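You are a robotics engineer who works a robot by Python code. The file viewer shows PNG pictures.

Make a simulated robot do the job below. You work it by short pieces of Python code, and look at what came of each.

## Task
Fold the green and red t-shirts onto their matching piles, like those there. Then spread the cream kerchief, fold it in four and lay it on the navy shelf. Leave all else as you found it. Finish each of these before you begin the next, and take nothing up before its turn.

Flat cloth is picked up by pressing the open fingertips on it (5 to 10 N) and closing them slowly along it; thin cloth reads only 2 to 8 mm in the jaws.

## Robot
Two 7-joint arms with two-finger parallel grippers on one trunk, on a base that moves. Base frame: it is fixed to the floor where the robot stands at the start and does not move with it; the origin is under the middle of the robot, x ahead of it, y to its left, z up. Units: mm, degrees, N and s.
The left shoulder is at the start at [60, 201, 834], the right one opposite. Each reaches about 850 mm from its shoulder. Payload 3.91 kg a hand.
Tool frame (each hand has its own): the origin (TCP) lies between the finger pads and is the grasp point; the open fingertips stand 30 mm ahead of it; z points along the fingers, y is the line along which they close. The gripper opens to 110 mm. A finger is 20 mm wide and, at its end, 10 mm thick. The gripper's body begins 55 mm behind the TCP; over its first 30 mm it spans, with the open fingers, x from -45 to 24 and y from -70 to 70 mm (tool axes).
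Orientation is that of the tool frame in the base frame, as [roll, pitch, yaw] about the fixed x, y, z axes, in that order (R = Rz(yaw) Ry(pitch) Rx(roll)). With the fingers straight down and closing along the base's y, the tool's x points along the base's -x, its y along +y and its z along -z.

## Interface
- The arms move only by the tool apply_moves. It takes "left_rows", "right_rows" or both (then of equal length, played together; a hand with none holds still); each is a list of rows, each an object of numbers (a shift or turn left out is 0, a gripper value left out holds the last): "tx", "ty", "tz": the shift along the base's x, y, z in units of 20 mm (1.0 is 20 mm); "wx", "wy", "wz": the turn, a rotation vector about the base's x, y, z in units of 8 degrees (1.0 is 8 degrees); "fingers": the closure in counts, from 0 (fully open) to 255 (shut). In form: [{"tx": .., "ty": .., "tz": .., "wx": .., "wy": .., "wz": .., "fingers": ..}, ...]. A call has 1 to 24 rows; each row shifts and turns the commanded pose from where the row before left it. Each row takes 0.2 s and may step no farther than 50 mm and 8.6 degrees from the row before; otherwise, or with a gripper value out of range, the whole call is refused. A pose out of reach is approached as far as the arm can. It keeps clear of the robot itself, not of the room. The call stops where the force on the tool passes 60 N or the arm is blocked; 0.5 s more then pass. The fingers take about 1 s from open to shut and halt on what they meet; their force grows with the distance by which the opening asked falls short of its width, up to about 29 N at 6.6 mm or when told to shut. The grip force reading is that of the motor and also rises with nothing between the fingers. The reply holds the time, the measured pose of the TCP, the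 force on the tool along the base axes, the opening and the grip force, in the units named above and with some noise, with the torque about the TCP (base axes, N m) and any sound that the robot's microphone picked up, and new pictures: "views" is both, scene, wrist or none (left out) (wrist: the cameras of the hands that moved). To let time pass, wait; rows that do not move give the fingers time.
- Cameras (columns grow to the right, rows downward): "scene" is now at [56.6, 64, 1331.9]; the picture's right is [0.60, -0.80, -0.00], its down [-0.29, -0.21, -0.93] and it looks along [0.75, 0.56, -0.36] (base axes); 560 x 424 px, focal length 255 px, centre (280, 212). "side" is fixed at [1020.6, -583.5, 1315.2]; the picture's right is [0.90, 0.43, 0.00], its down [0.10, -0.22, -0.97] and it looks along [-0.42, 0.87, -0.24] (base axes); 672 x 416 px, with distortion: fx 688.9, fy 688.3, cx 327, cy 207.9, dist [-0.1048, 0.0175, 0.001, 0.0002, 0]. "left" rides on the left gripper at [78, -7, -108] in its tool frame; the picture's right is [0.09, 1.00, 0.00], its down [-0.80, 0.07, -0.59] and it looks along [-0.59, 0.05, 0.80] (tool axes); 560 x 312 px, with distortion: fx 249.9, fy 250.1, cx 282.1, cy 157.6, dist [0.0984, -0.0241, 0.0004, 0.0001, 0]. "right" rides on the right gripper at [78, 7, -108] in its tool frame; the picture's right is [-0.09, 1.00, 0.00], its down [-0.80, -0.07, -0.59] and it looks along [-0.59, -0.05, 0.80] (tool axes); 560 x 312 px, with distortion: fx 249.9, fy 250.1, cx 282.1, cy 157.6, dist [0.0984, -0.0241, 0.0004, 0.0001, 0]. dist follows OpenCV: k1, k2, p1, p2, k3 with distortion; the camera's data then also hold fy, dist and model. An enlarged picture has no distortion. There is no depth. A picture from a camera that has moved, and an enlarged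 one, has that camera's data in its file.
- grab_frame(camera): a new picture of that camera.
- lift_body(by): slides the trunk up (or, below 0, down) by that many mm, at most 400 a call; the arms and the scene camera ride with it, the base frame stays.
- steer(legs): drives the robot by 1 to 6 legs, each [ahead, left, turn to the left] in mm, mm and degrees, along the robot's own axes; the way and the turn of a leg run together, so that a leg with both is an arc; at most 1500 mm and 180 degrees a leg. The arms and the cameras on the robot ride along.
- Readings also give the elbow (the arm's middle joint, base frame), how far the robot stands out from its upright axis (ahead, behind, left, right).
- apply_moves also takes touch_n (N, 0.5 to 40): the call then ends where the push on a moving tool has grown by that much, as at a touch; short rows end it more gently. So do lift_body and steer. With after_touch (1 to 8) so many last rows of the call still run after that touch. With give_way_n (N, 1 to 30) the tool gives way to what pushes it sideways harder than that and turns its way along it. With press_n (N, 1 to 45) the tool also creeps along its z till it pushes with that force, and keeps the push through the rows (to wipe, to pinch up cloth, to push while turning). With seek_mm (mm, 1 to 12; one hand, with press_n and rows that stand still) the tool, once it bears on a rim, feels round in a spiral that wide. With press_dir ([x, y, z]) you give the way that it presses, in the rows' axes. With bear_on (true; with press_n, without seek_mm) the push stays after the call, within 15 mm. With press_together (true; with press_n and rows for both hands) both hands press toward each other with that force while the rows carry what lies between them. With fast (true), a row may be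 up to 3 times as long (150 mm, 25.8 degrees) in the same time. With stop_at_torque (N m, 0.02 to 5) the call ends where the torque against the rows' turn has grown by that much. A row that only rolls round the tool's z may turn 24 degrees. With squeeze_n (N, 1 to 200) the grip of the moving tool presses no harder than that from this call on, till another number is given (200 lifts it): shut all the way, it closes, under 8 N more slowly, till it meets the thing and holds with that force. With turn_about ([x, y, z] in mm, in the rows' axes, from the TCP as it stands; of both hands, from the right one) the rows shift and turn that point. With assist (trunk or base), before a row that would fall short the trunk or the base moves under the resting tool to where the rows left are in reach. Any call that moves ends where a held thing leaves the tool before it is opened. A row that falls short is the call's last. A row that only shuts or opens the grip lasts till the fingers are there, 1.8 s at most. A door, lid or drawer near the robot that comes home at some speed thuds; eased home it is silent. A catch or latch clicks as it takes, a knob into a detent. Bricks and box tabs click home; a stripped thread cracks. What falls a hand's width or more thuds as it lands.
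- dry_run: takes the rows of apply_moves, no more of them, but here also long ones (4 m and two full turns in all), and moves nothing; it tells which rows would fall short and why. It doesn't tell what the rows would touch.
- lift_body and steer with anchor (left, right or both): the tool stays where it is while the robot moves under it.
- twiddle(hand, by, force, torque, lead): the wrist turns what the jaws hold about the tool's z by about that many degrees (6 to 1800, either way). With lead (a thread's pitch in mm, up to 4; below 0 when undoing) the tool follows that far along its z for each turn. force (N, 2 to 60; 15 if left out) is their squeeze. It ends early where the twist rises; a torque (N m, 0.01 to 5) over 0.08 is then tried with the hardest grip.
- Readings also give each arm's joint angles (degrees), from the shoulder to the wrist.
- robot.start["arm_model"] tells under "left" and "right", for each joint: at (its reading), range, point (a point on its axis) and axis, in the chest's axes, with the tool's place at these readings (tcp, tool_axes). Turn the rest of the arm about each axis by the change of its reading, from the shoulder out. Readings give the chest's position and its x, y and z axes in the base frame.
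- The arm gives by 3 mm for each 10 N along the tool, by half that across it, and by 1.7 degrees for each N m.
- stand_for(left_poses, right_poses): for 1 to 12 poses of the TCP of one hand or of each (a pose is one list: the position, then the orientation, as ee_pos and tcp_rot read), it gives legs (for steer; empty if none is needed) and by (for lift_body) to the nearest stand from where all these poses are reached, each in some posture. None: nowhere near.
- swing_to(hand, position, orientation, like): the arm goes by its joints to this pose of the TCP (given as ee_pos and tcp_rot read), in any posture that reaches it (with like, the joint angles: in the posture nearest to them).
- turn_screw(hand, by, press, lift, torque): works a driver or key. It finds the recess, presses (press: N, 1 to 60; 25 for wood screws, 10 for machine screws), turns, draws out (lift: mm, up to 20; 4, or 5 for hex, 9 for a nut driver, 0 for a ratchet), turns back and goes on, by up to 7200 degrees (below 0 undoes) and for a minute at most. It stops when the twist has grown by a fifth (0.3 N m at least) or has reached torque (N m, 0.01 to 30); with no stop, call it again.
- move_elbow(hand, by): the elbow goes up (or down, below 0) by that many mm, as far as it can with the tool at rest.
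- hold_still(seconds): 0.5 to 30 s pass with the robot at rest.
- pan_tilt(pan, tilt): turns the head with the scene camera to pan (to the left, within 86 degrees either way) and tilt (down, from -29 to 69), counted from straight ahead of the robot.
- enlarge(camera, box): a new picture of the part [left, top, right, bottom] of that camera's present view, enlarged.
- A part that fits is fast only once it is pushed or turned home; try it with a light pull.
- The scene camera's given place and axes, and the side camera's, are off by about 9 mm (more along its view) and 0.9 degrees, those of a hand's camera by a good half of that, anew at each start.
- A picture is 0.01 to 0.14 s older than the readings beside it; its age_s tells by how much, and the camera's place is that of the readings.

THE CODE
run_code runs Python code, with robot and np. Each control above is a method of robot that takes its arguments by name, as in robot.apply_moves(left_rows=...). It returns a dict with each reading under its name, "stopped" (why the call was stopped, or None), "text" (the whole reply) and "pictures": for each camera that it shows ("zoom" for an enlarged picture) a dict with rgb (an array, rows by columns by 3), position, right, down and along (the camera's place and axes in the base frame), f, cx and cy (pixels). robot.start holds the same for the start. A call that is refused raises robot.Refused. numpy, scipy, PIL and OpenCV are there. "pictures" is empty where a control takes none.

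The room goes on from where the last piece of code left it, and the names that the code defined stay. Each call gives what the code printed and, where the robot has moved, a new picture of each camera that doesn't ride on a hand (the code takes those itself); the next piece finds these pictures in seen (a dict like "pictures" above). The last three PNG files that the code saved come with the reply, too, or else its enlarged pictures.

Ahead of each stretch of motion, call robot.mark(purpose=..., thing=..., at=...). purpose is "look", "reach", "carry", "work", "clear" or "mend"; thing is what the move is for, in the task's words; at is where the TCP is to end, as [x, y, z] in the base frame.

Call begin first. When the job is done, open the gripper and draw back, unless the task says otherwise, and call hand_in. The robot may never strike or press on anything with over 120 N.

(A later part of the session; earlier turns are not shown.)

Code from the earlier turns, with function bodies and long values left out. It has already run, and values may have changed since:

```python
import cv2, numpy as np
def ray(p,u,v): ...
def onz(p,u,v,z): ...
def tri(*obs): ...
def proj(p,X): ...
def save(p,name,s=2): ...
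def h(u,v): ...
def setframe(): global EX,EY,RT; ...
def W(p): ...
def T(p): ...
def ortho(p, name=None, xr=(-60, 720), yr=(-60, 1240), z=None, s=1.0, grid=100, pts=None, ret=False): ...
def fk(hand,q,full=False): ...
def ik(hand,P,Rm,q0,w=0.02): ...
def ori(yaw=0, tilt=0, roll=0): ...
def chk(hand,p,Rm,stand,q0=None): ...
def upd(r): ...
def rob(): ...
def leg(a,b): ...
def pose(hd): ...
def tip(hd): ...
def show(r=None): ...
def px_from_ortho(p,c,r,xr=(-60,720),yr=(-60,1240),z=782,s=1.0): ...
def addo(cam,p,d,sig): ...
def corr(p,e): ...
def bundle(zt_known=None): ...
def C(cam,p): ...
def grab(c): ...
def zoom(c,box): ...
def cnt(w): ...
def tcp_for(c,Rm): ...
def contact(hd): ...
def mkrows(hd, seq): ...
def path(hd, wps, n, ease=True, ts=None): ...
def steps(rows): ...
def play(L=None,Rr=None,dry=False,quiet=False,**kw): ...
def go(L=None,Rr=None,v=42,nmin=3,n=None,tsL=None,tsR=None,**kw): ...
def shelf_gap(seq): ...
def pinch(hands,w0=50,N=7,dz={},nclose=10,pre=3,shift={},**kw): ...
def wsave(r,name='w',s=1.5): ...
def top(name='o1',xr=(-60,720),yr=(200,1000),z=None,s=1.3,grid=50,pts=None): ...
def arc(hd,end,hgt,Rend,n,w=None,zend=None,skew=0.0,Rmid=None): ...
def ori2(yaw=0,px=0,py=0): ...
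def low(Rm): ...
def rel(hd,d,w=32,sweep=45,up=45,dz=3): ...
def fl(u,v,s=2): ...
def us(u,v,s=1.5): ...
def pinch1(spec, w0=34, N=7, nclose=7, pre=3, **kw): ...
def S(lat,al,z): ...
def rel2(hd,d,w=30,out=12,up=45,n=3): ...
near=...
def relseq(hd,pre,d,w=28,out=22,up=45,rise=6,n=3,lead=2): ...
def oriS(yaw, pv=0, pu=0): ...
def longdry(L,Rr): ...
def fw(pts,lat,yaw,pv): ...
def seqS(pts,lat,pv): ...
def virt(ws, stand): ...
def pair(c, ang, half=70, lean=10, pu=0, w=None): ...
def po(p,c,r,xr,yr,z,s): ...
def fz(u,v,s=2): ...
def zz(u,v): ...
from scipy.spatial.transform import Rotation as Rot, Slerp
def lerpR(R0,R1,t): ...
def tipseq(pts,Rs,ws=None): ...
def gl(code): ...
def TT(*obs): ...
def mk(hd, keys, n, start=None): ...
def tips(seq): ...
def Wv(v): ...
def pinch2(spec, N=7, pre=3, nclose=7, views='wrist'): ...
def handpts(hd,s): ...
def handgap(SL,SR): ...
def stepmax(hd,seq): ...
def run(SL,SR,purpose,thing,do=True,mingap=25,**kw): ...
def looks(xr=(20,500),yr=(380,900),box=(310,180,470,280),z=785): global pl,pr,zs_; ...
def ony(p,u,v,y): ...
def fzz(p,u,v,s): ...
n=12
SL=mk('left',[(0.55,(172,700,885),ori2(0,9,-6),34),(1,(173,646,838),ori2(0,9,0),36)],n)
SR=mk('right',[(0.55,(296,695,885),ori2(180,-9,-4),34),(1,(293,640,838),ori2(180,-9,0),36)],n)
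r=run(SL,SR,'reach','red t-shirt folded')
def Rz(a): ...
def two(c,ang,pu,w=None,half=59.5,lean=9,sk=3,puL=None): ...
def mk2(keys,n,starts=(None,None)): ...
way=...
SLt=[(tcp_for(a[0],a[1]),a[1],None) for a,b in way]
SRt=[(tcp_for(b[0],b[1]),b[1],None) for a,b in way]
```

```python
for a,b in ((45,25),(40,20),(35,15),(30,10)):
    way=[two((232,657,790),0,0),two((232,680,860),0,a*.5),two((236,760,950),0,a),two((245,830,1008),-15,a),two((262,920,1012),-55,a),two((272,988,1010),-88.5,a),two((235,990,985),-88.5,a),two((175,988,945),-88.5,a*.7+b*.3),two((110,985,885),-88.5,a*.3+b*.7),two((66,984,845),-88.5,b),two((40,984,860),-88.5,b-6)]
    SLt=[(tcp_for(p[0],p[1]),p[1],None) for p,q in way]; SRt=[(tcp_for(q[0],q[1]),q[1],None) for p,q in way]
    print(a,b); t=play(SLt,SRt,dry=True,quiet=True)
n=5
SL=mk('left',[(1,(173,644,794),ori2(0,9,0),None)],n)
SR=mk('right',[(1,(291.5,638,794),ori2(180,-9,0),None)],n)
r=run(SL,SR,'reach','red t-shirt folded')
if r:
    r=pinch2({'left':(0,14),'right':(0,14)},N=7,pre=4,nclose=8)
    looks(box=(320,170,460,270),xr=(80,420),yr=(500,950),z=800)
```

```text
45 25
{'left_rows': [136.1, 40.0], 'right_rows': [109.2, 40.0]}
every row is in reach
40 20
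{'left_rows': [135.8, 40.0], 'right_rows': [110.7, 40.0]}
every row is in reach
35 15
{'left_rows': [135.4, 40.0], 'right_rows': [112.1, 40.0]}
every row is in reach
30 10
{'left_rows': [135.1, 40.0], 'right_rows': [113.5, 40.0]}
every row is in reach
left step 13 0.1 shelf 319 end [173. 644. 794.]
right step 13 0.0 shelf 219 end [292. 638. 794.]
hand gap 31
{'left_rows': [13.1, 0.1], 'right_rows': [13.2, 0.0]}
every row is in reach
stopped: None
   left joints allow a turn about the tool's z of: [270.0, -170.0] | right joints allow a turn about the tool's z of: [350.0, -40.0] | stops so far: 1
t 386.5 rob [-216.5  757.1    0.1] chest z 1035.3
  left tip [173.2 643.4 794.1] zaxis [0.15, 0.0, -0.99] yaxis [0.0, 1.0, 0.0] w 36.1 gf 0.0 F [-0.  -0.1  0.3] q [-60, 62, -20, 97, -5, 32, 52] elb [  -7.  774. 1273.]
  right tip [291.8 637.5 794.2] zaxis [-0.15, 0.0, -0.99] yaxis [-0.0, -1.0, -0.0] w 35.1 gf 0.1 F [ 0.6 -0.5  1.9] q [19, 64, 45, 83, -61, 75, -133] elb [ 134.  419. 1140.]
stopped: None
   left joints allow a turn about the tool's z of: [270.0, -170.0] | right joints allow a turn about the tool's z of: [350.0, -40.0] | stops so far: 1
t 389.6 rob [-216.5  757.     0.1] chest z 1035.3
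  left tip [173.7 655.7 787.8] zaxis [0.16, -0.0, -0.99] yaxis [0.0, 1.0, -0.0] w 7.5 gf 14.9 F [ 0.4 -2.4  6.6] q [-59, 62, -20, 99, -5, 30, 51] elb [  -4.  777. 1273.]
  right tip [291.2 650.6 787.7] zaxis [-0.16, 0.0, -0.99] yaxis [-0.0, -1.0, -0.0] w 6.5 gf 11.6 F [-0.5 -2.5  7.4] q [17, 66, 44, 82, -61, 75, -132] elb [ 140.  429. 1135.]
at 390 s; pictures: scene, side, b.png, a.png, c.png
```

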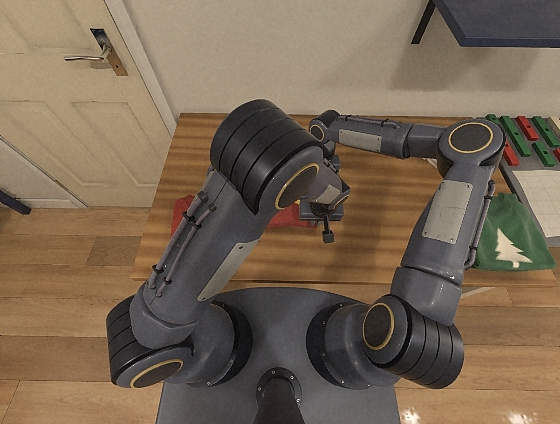

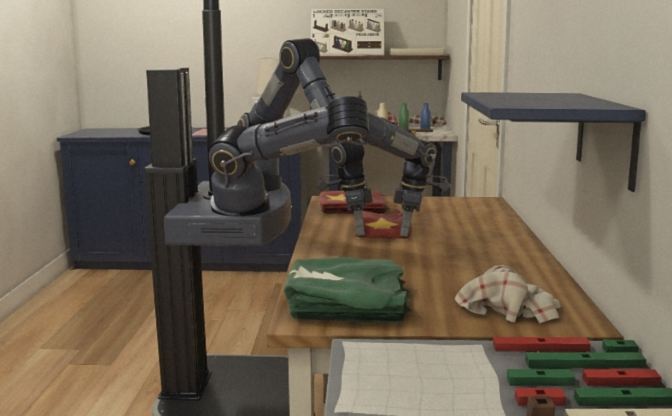

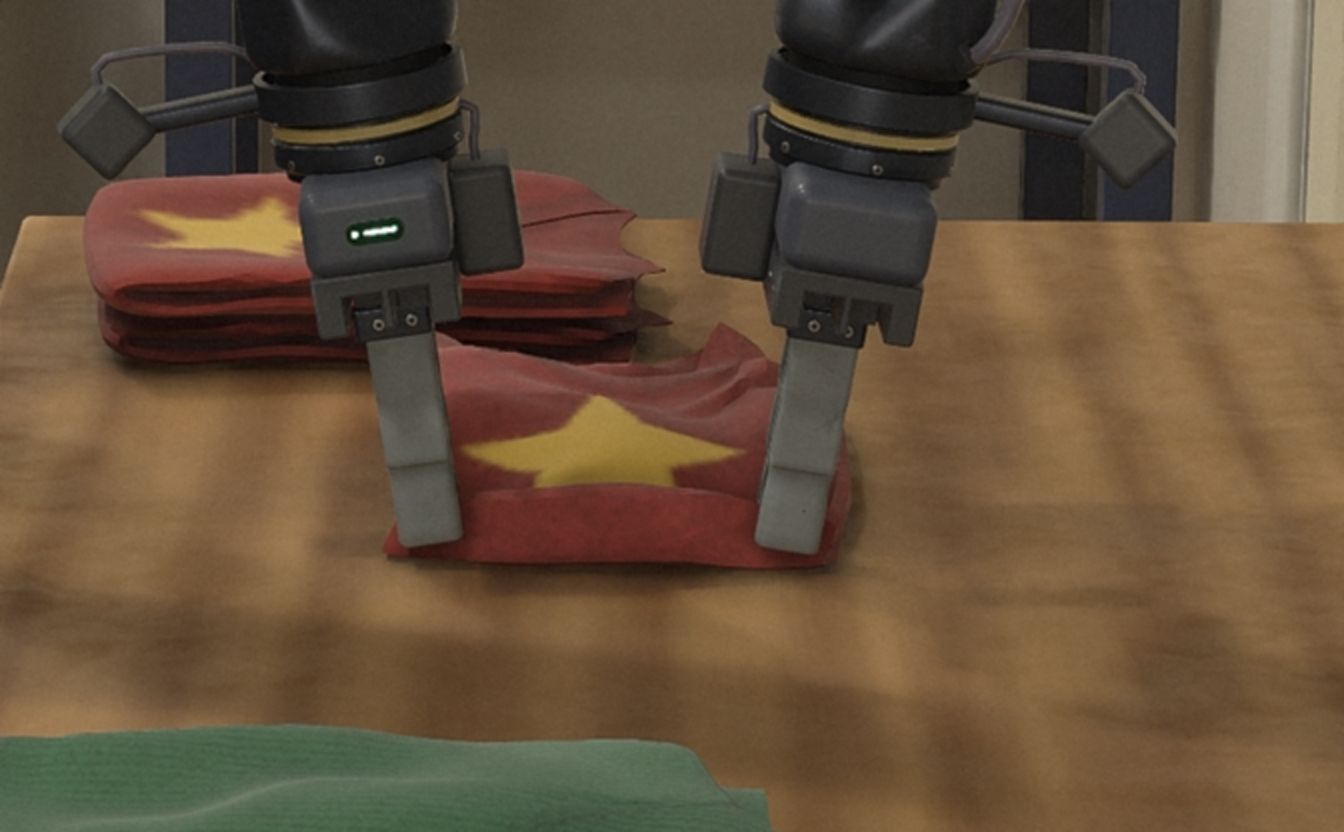

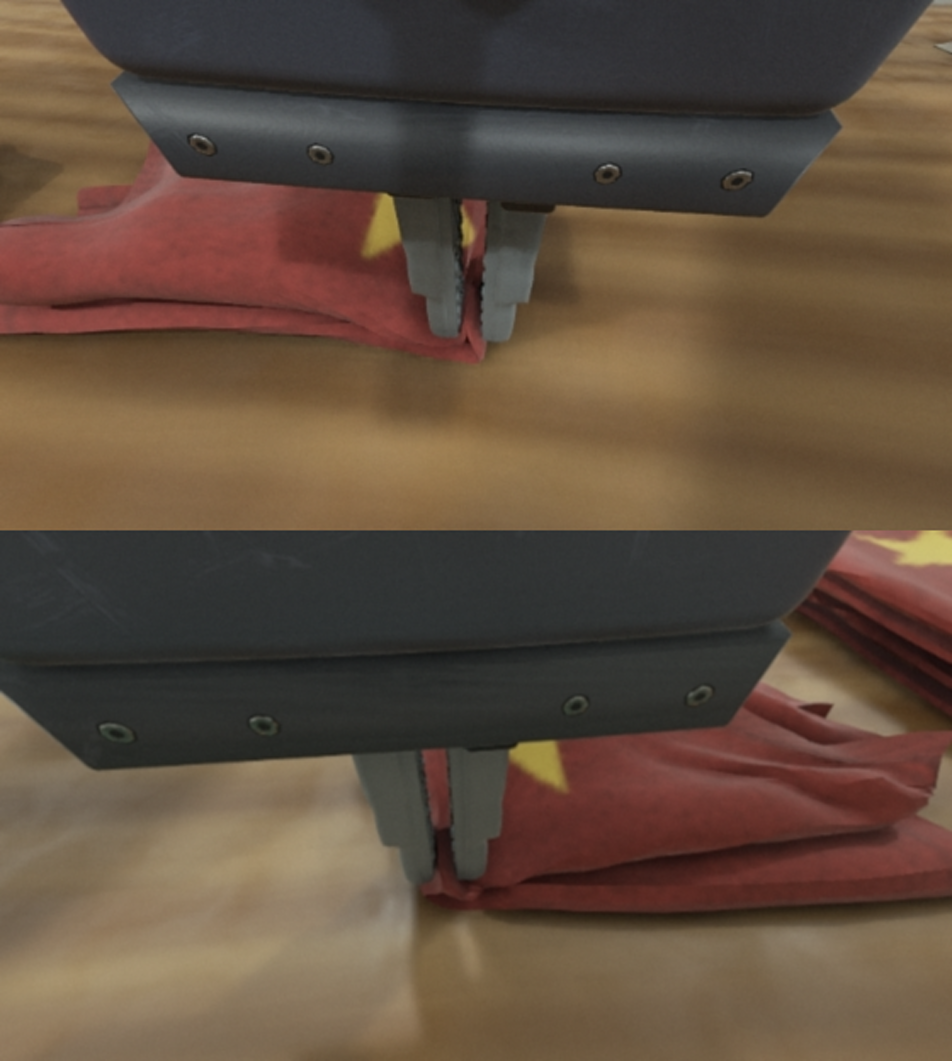

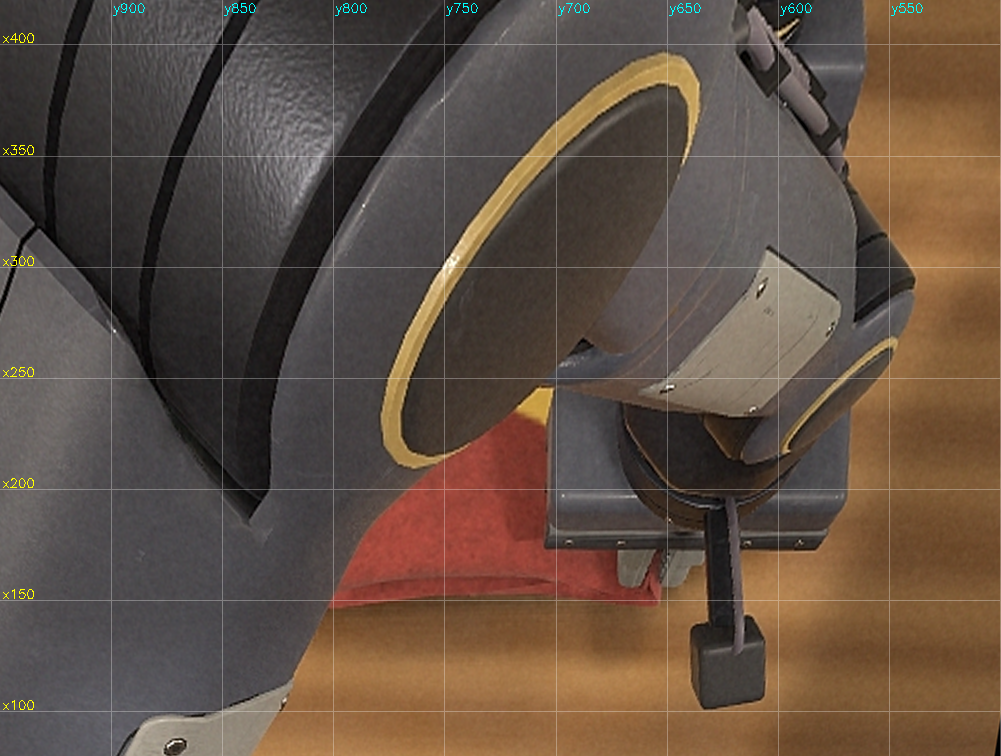

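```python
a=40
keys=[(0.14,two((232,668,835),0,14,half=59,sk=2.5)),(0.28,two((233,715,912),0,30,half=59,sk=2.5)),(0.42,two((238,785,978),-6,a,half=59,sk=2.5)),(0.56,two((246,848,1005),-28,a,half=59,sk=2.5)),(0.70,two((256,905,1010),-50,a,half=59,sk=2.5)),(0.85,two((264,960,1010),-73,a,half=59,sk=2.5)),(1,two((262,990,1005),-88.5,a,half=59,sk=2.5))]
SL,SR=mk2(keys,24)
print(np.linalg.norm(tips(SL)-tips(SR),axis=1).round())
r=run(SL,SR,'carry','red t-shirt to the red pile')
if r: looks(box=(300,110,440,230),xr=(0,380),yr=(780,1180),z=818)
```

```text
[118. 118. 118. 118. 118. 118. 118. 118. 119. 118. 117. 117. 118. 118.
 118. 118. 118. 118. 118. 118. 118. 118. 118. 118.]
left step 30 6.5 shelf 274 end [ 263. 1049. 1005.]
right step 28 6.5 shelf 165 end [ 261.  931. 1005.]
hand gap 12
{'left_rows': [30.3, 6.5], 'right_rows': [28.0, 6.5]}
every row is in reach
stopped: None
   left joints allow a turn about the tool's z of: [70.0, -340.0] | right joints allow a turn about the tool's z of: [230.0, -180.0] | stops so far: 1
t 396.2 rob [-216.5  757.1    0.1] chest z 1035.4
  left tip [ 262.6 1051.4 1001.8] zaxis [0.64, -0.1, -0.76] yaxis [0.76, 0.12, 0.63] w 6.5 gf 10.9 F [ 0.5 -0.  -0.4] q [-40, 2, -53, 120, 0, 17, -105] elb [-149. 1070. 1356.]
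  right tip [ 261.1  931.5 1002.7] zaxis [0.63, 0.13, -0.76] yaxis [-0.77, 0.07, -0.63] w 4.2 gf 28.7 F [-1.3  1.  -2.4] q [-44, 45, 14, 91, -70, 50, 8] elb [  15.  634. 1317.]
at 397 s; pictures: scene, side, b.png, a.png, c.png
```

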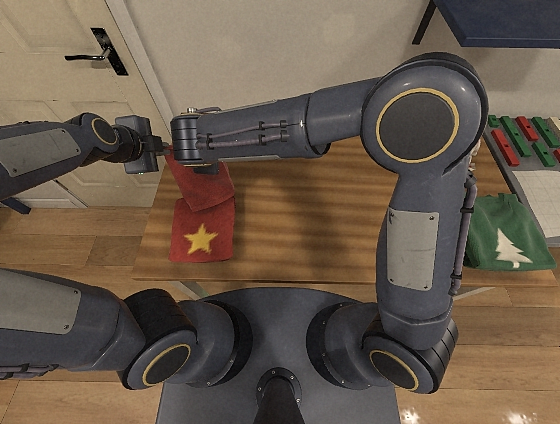

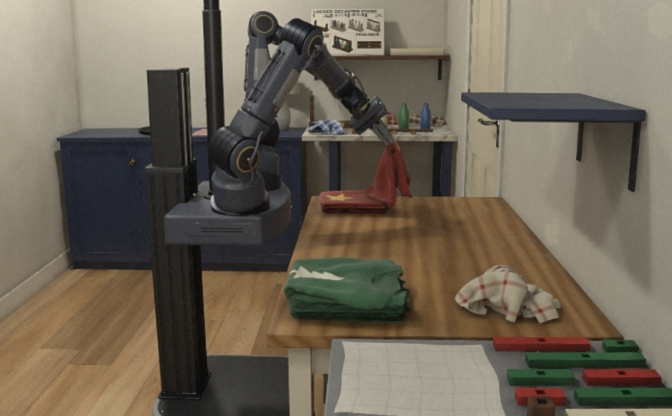

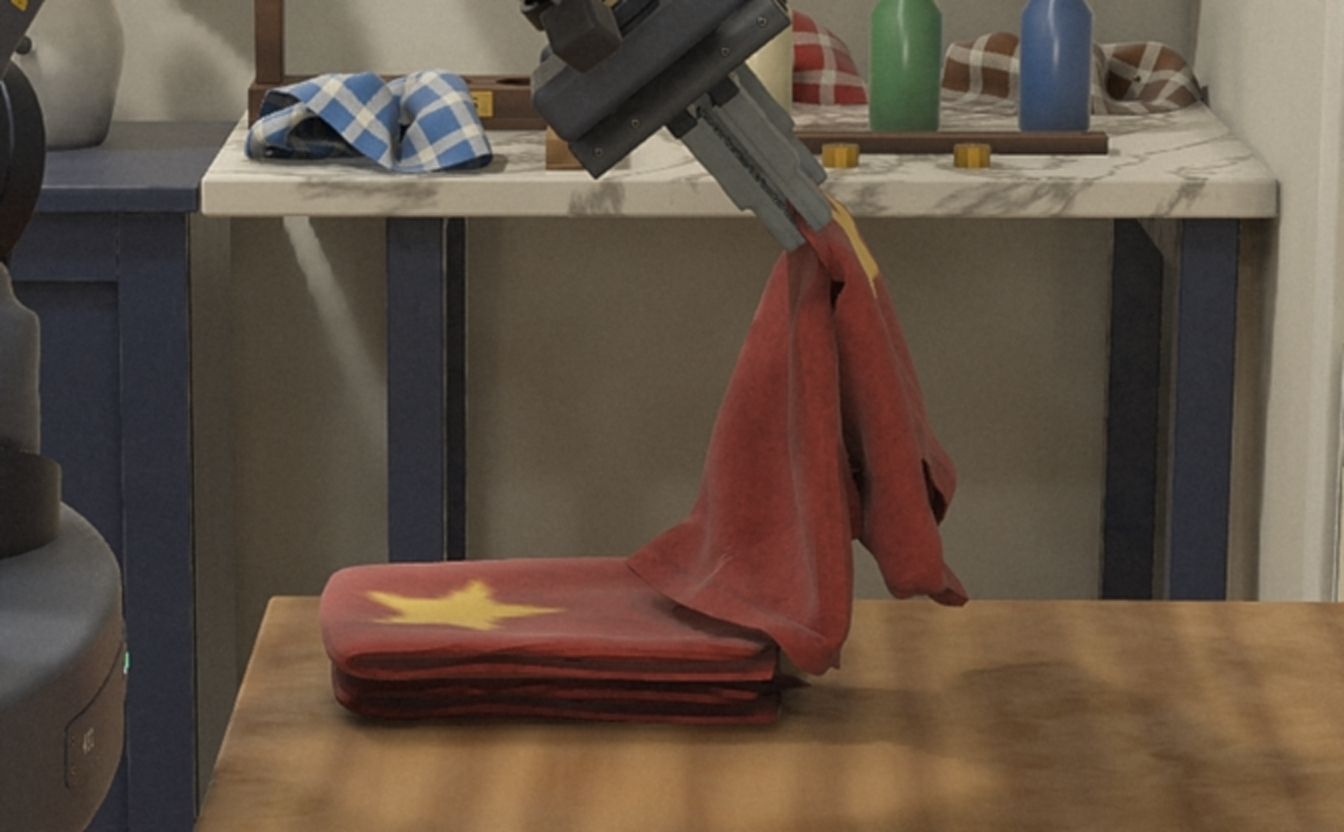

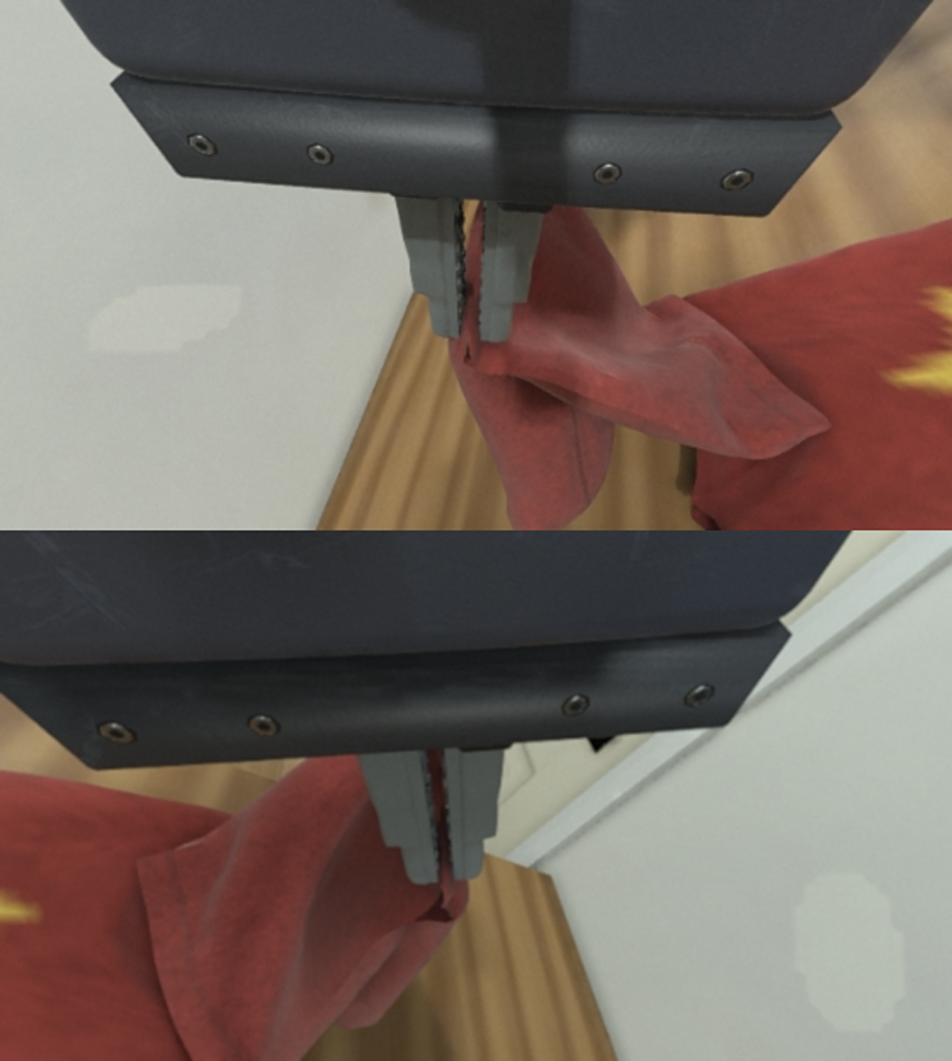

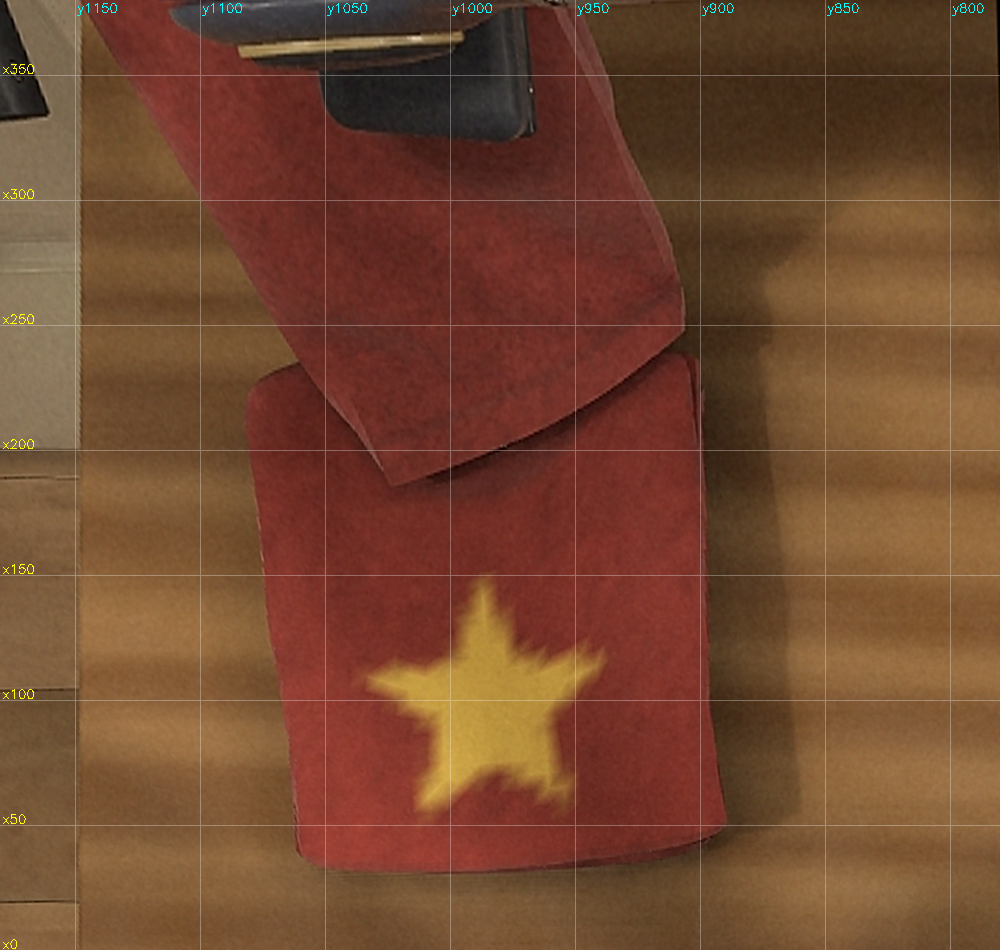

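```python
kk=dict(half=59,sk=2.5)
keys=[(0.14,two((275,990,1040),-88,38,**kk)),(0.28,two((278,991,1056),-87.5,36,**kk)),(0.42,two((236,990,1032),-87,35,**kk)),(0.56,two((180,989,995),-87,33,**kk)),(0.72,two((122,986,932),-87,28,**kk)),(0.87,two((78,983,872),-87,23,**kk)),(1,two((56,981,843),-87,20,**kk))]
SL,SR=mk2(keys,21)
r=run(SL,SR,'carry','red t-shirt onto the red pile')
if r: looks(box=(300,150,420,240),xr=(0,380),yr=(780,1180),z=830)
```

```text
left step 26 1.6 shelf 659 end [  55. 1040.  843.]
right step 26 1.6 shelf 459 end [ 57. 922. 843.]
hand gap 14
{'left_rows': [25.5, 1.6], 'right_rows': [25.5, 1.6]}
every row is in reach
stopped: None
   left joints allow a turn about the tool's z of: [130.0, -310.0] | right joints allow a turn about the tool's z of: [70.0, -210.0] | stops so far: 1
t 401.6 rob [-216.5  757.1    0.1] chest z 1035.0
  left tip [  55.4 1040.2  843.4] zaxis [0.36, -0.13, -0.93] yaxis [0.93, 0.11, 0.34] w 6.2 gf 10.6 F [ 0.4 -0.3  0.1] q [-80, -6, -113, 150, -37, 5, -87] elb [-165. 1107. 1340.]
  right tip [ 56.6 922.  843.6] zaxis [0.34, 0.16, -0.93] yaxis [-0.94, 0.01, -0.34] w 4.2 gf 29.0 F [-0.7  0.7 -0.6] q [-54, 52, 16, 115, -71, 37, 36] elb [   1.  689. 1305.]
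at 402 s; pictures: scene, side, b.png, a.png, c.png
```

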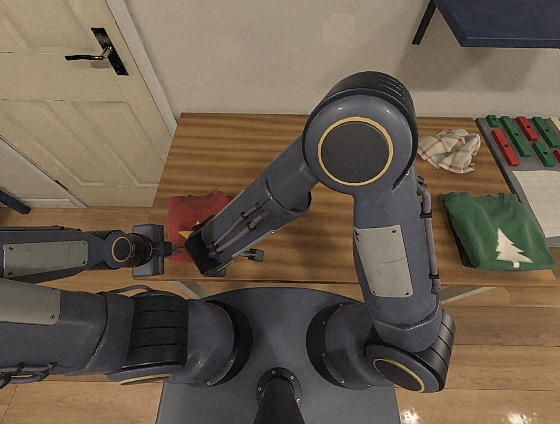

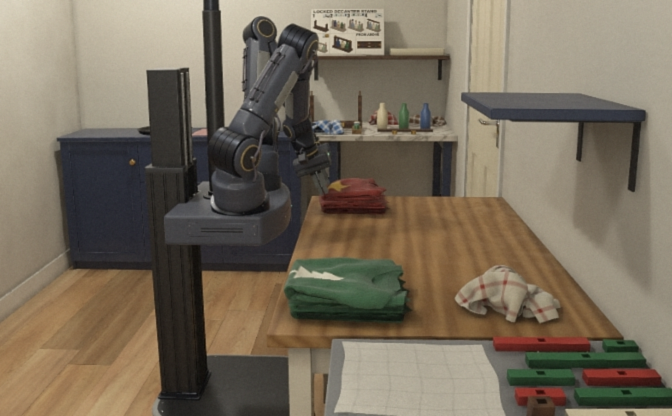

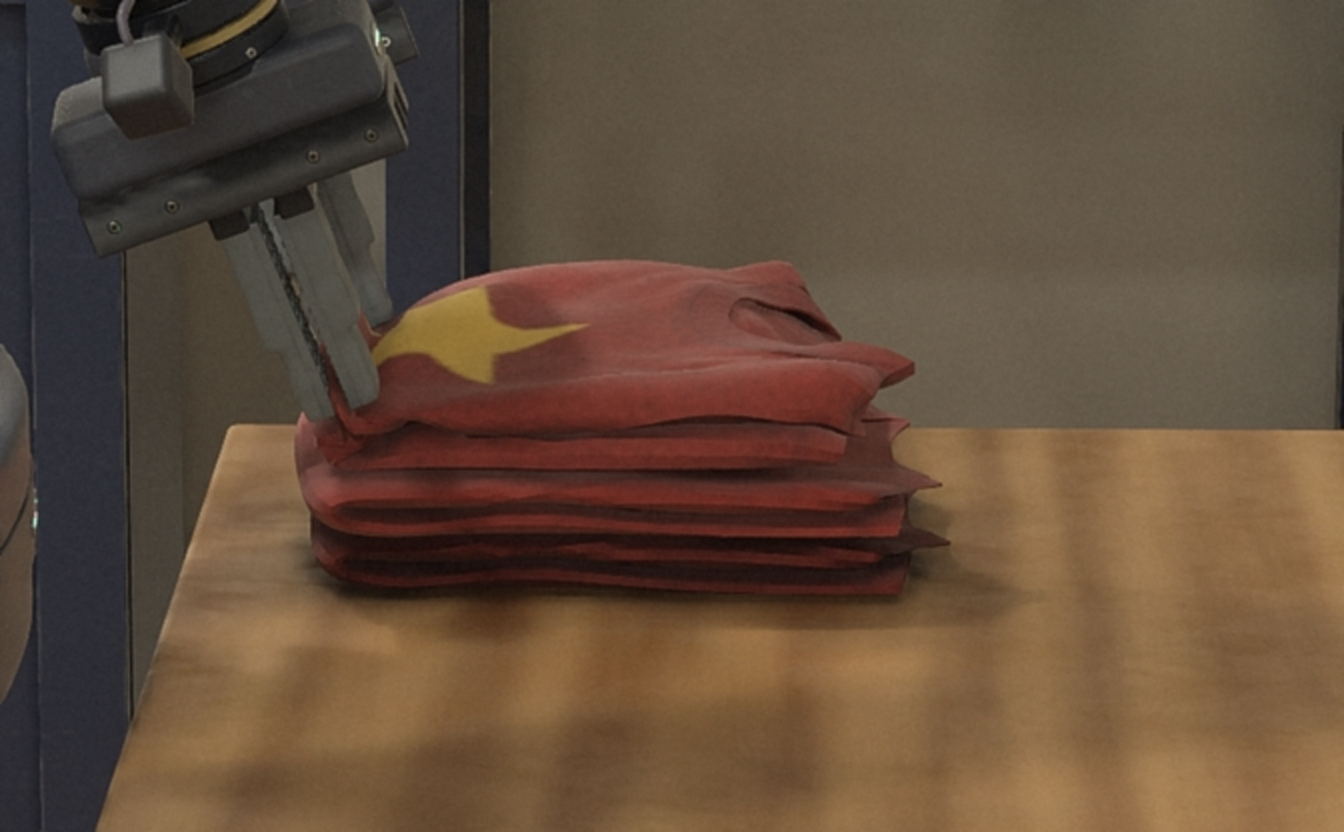

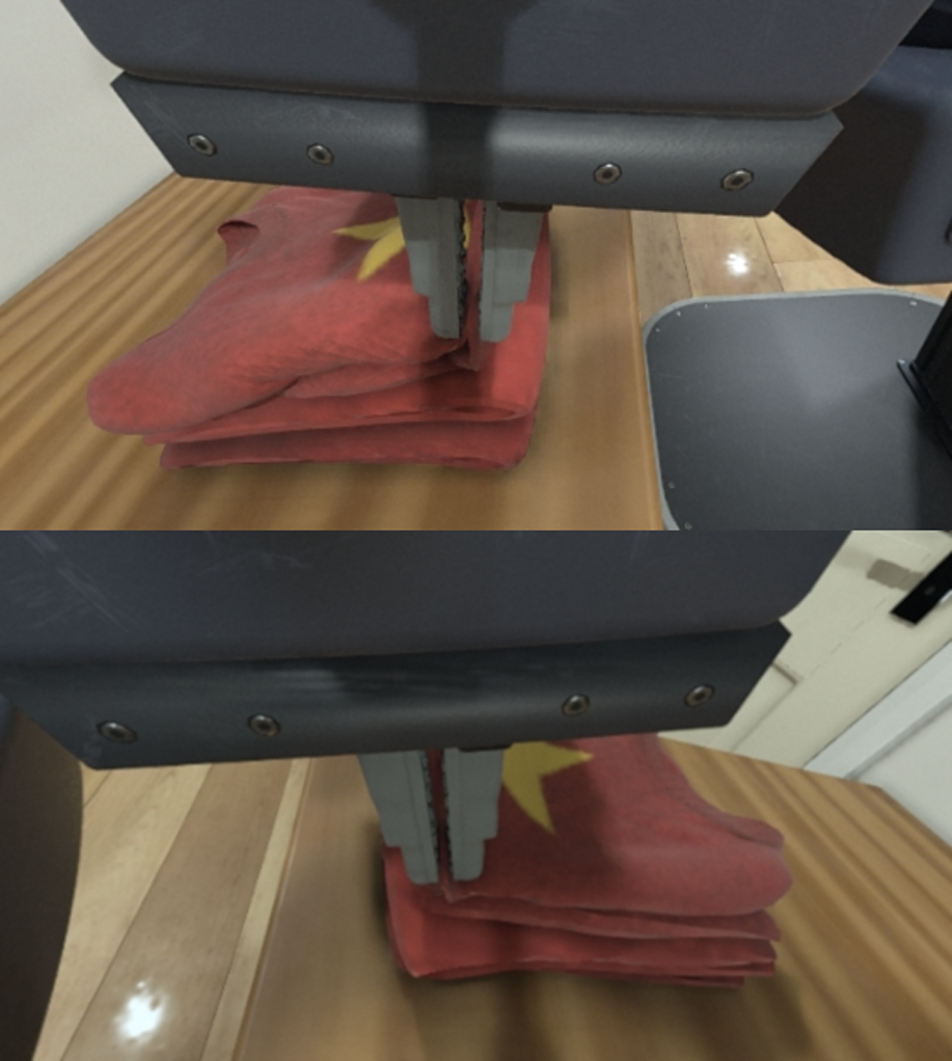

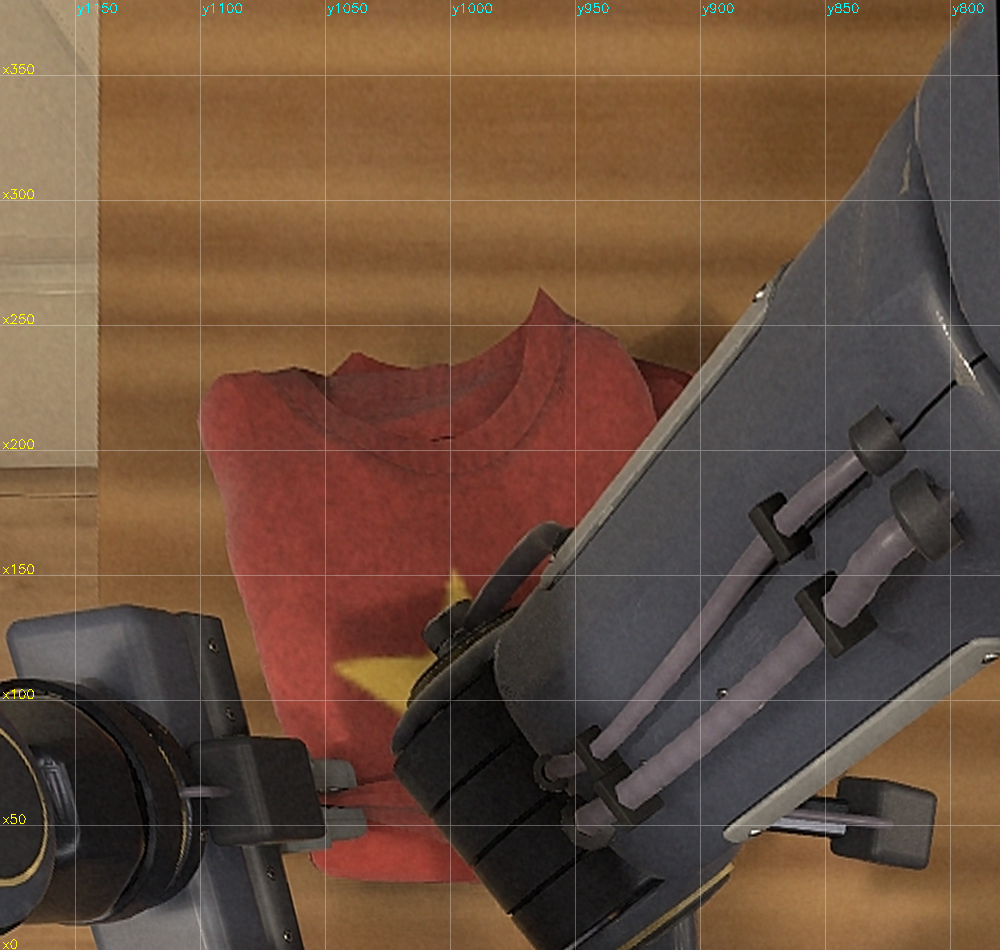

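```python
n=16
keys=[(1/n,two((54,981,840),-87,20,6,**kk)),(2/n,two((54,981,840),-87,20,16,**kk)),(4/n,two((50,981,843),-87,19,27,**kk)),(6.5/n,two((38,981,862),-87,13,29,**kk)),(9/n,two((50,978,905),-87,8,30,**kk))]
L=[(k[0],)+k[1][0] for k in keys]+[(1,(170,1075,985),ori2(-75,8,-6),30)]
R=[(k[0],)+k[1][1] for k in keys]+[(1,(170,800,960),ori2(85,8,6),30)]
SL=mk('left',L,n); SR=mk('right',R,n)
SL[0]=(SL[0][0],SL[0][1],None); SR[0]=(SR[0][0],SR[0][1],None)
r=run(SL,SR,'clear','red t-shirt')
if r: looks(box=(300,150,420,240),xr=(0,380),yr=(780,1180),z=845)
```

```text
left step 29 2.4 shelf 694 end [ 170. 1075.  985.]
right step 35 2.4 shelf 388 end [170. 800. 960.]
hand gap 24
{'left_rows': [28.7, 2.4], 'right_rows': [35.3, 2.4]}
every row is in reach
stopped: None
   left joints allow a turn about the tool's z of: [80.0, -320.0] | right joints allow a turn about the tool's z of: [270.0, -170.0] | stops so far: 1
t 405.6 rob [-216.5  757.1    0.1] chest z 1035.0
  left tip [ 170.1 1074.7  984.9] zaxis [0.13, -0.1, -0.99] yaxis [0.96, 0.25, 0.1] w 30.2 gf 0.0 F [-0.2 -0.5 -0.4] q [-30, 3, -44, 110, -11, 57, -86] elb [-141. 1068. 1356.]
  right tip [169.9 799.6 960.2] zaxis [0.13, 0.11, -0.99] yaxis [-0.99, 0.08, -0.13] w 30.2 gf 0.1 F [-0.3  0.2 -0.4] q [-15, 34, 34, 105, -40, 58, -16] elb [  26.  510. 1316.]
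at 406 s; pictures: scene, side, b.png, a.png, c.png
```

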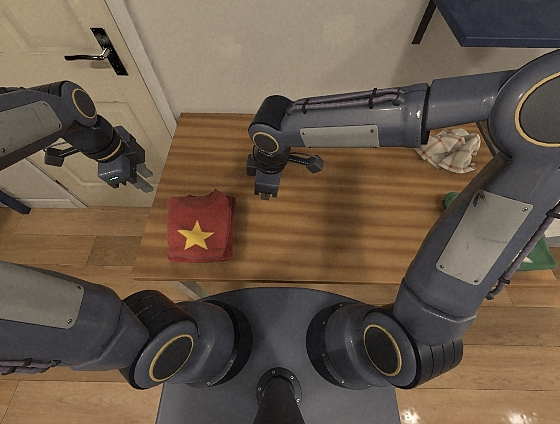

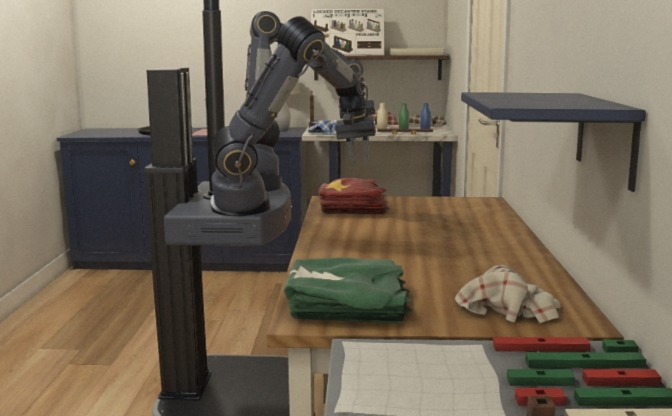

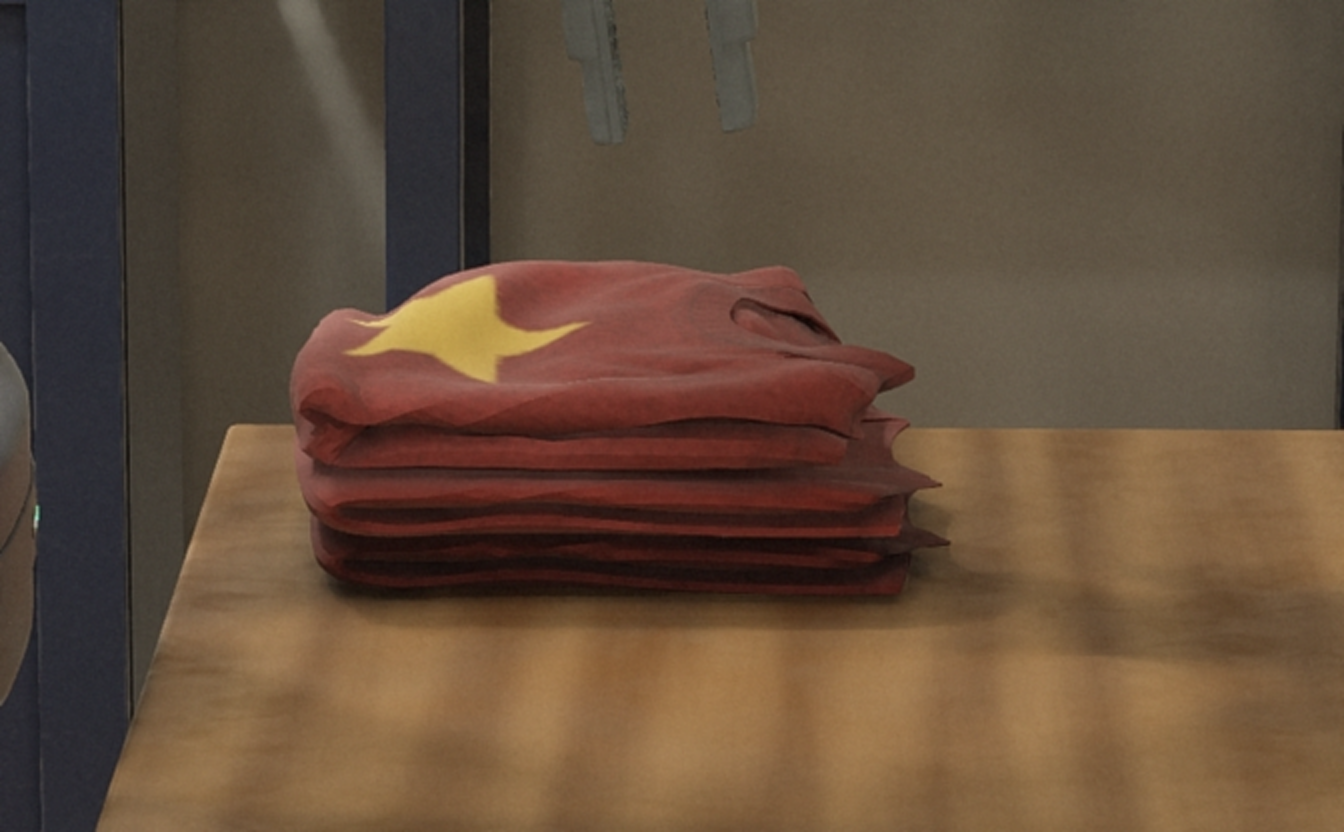

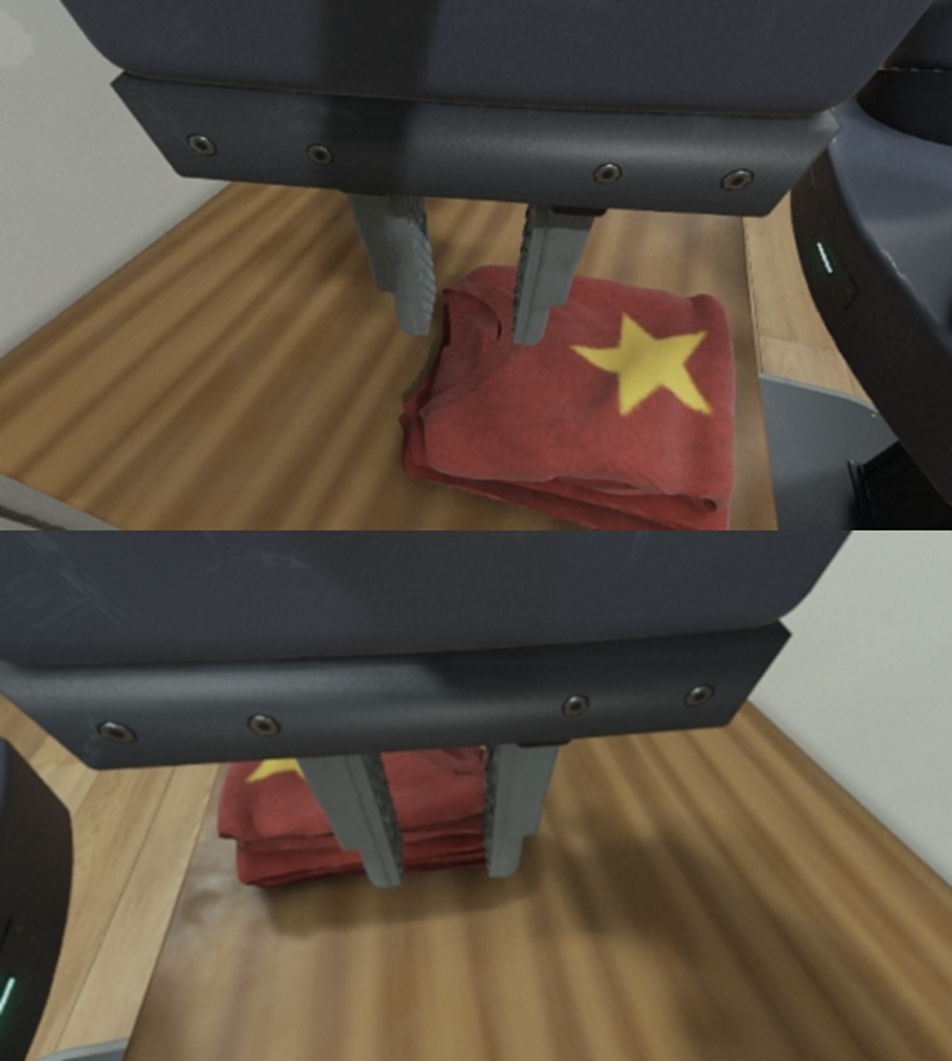

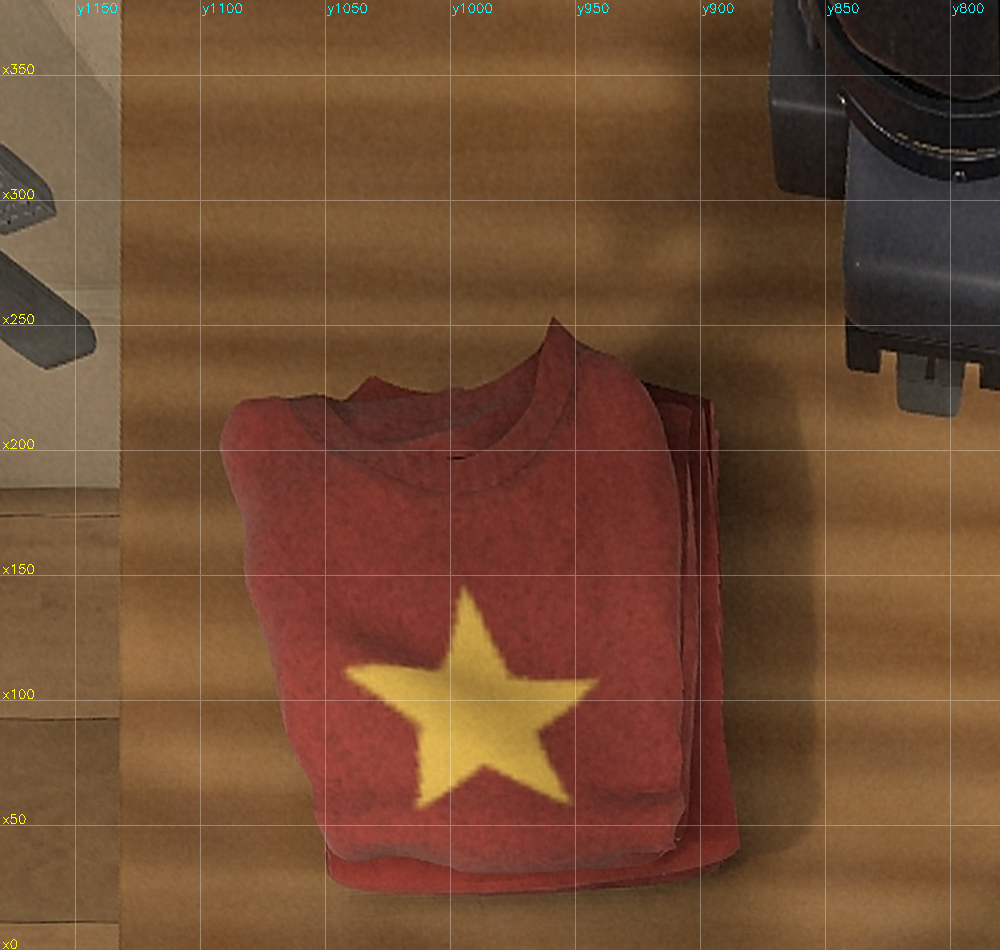

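```python
zl=zoom('left',[90,0,350,180]); save(zl['rgb'][::-1,::-1],'a',2)
zc=zoom('scene',[150,175,250,275]); save(zc,'c',2)
z4=zoom('side',[312,168,396,220]); save(z4,'b',2)
```

```text
at 406 s; pictures: a.png, c.png, b.png
```

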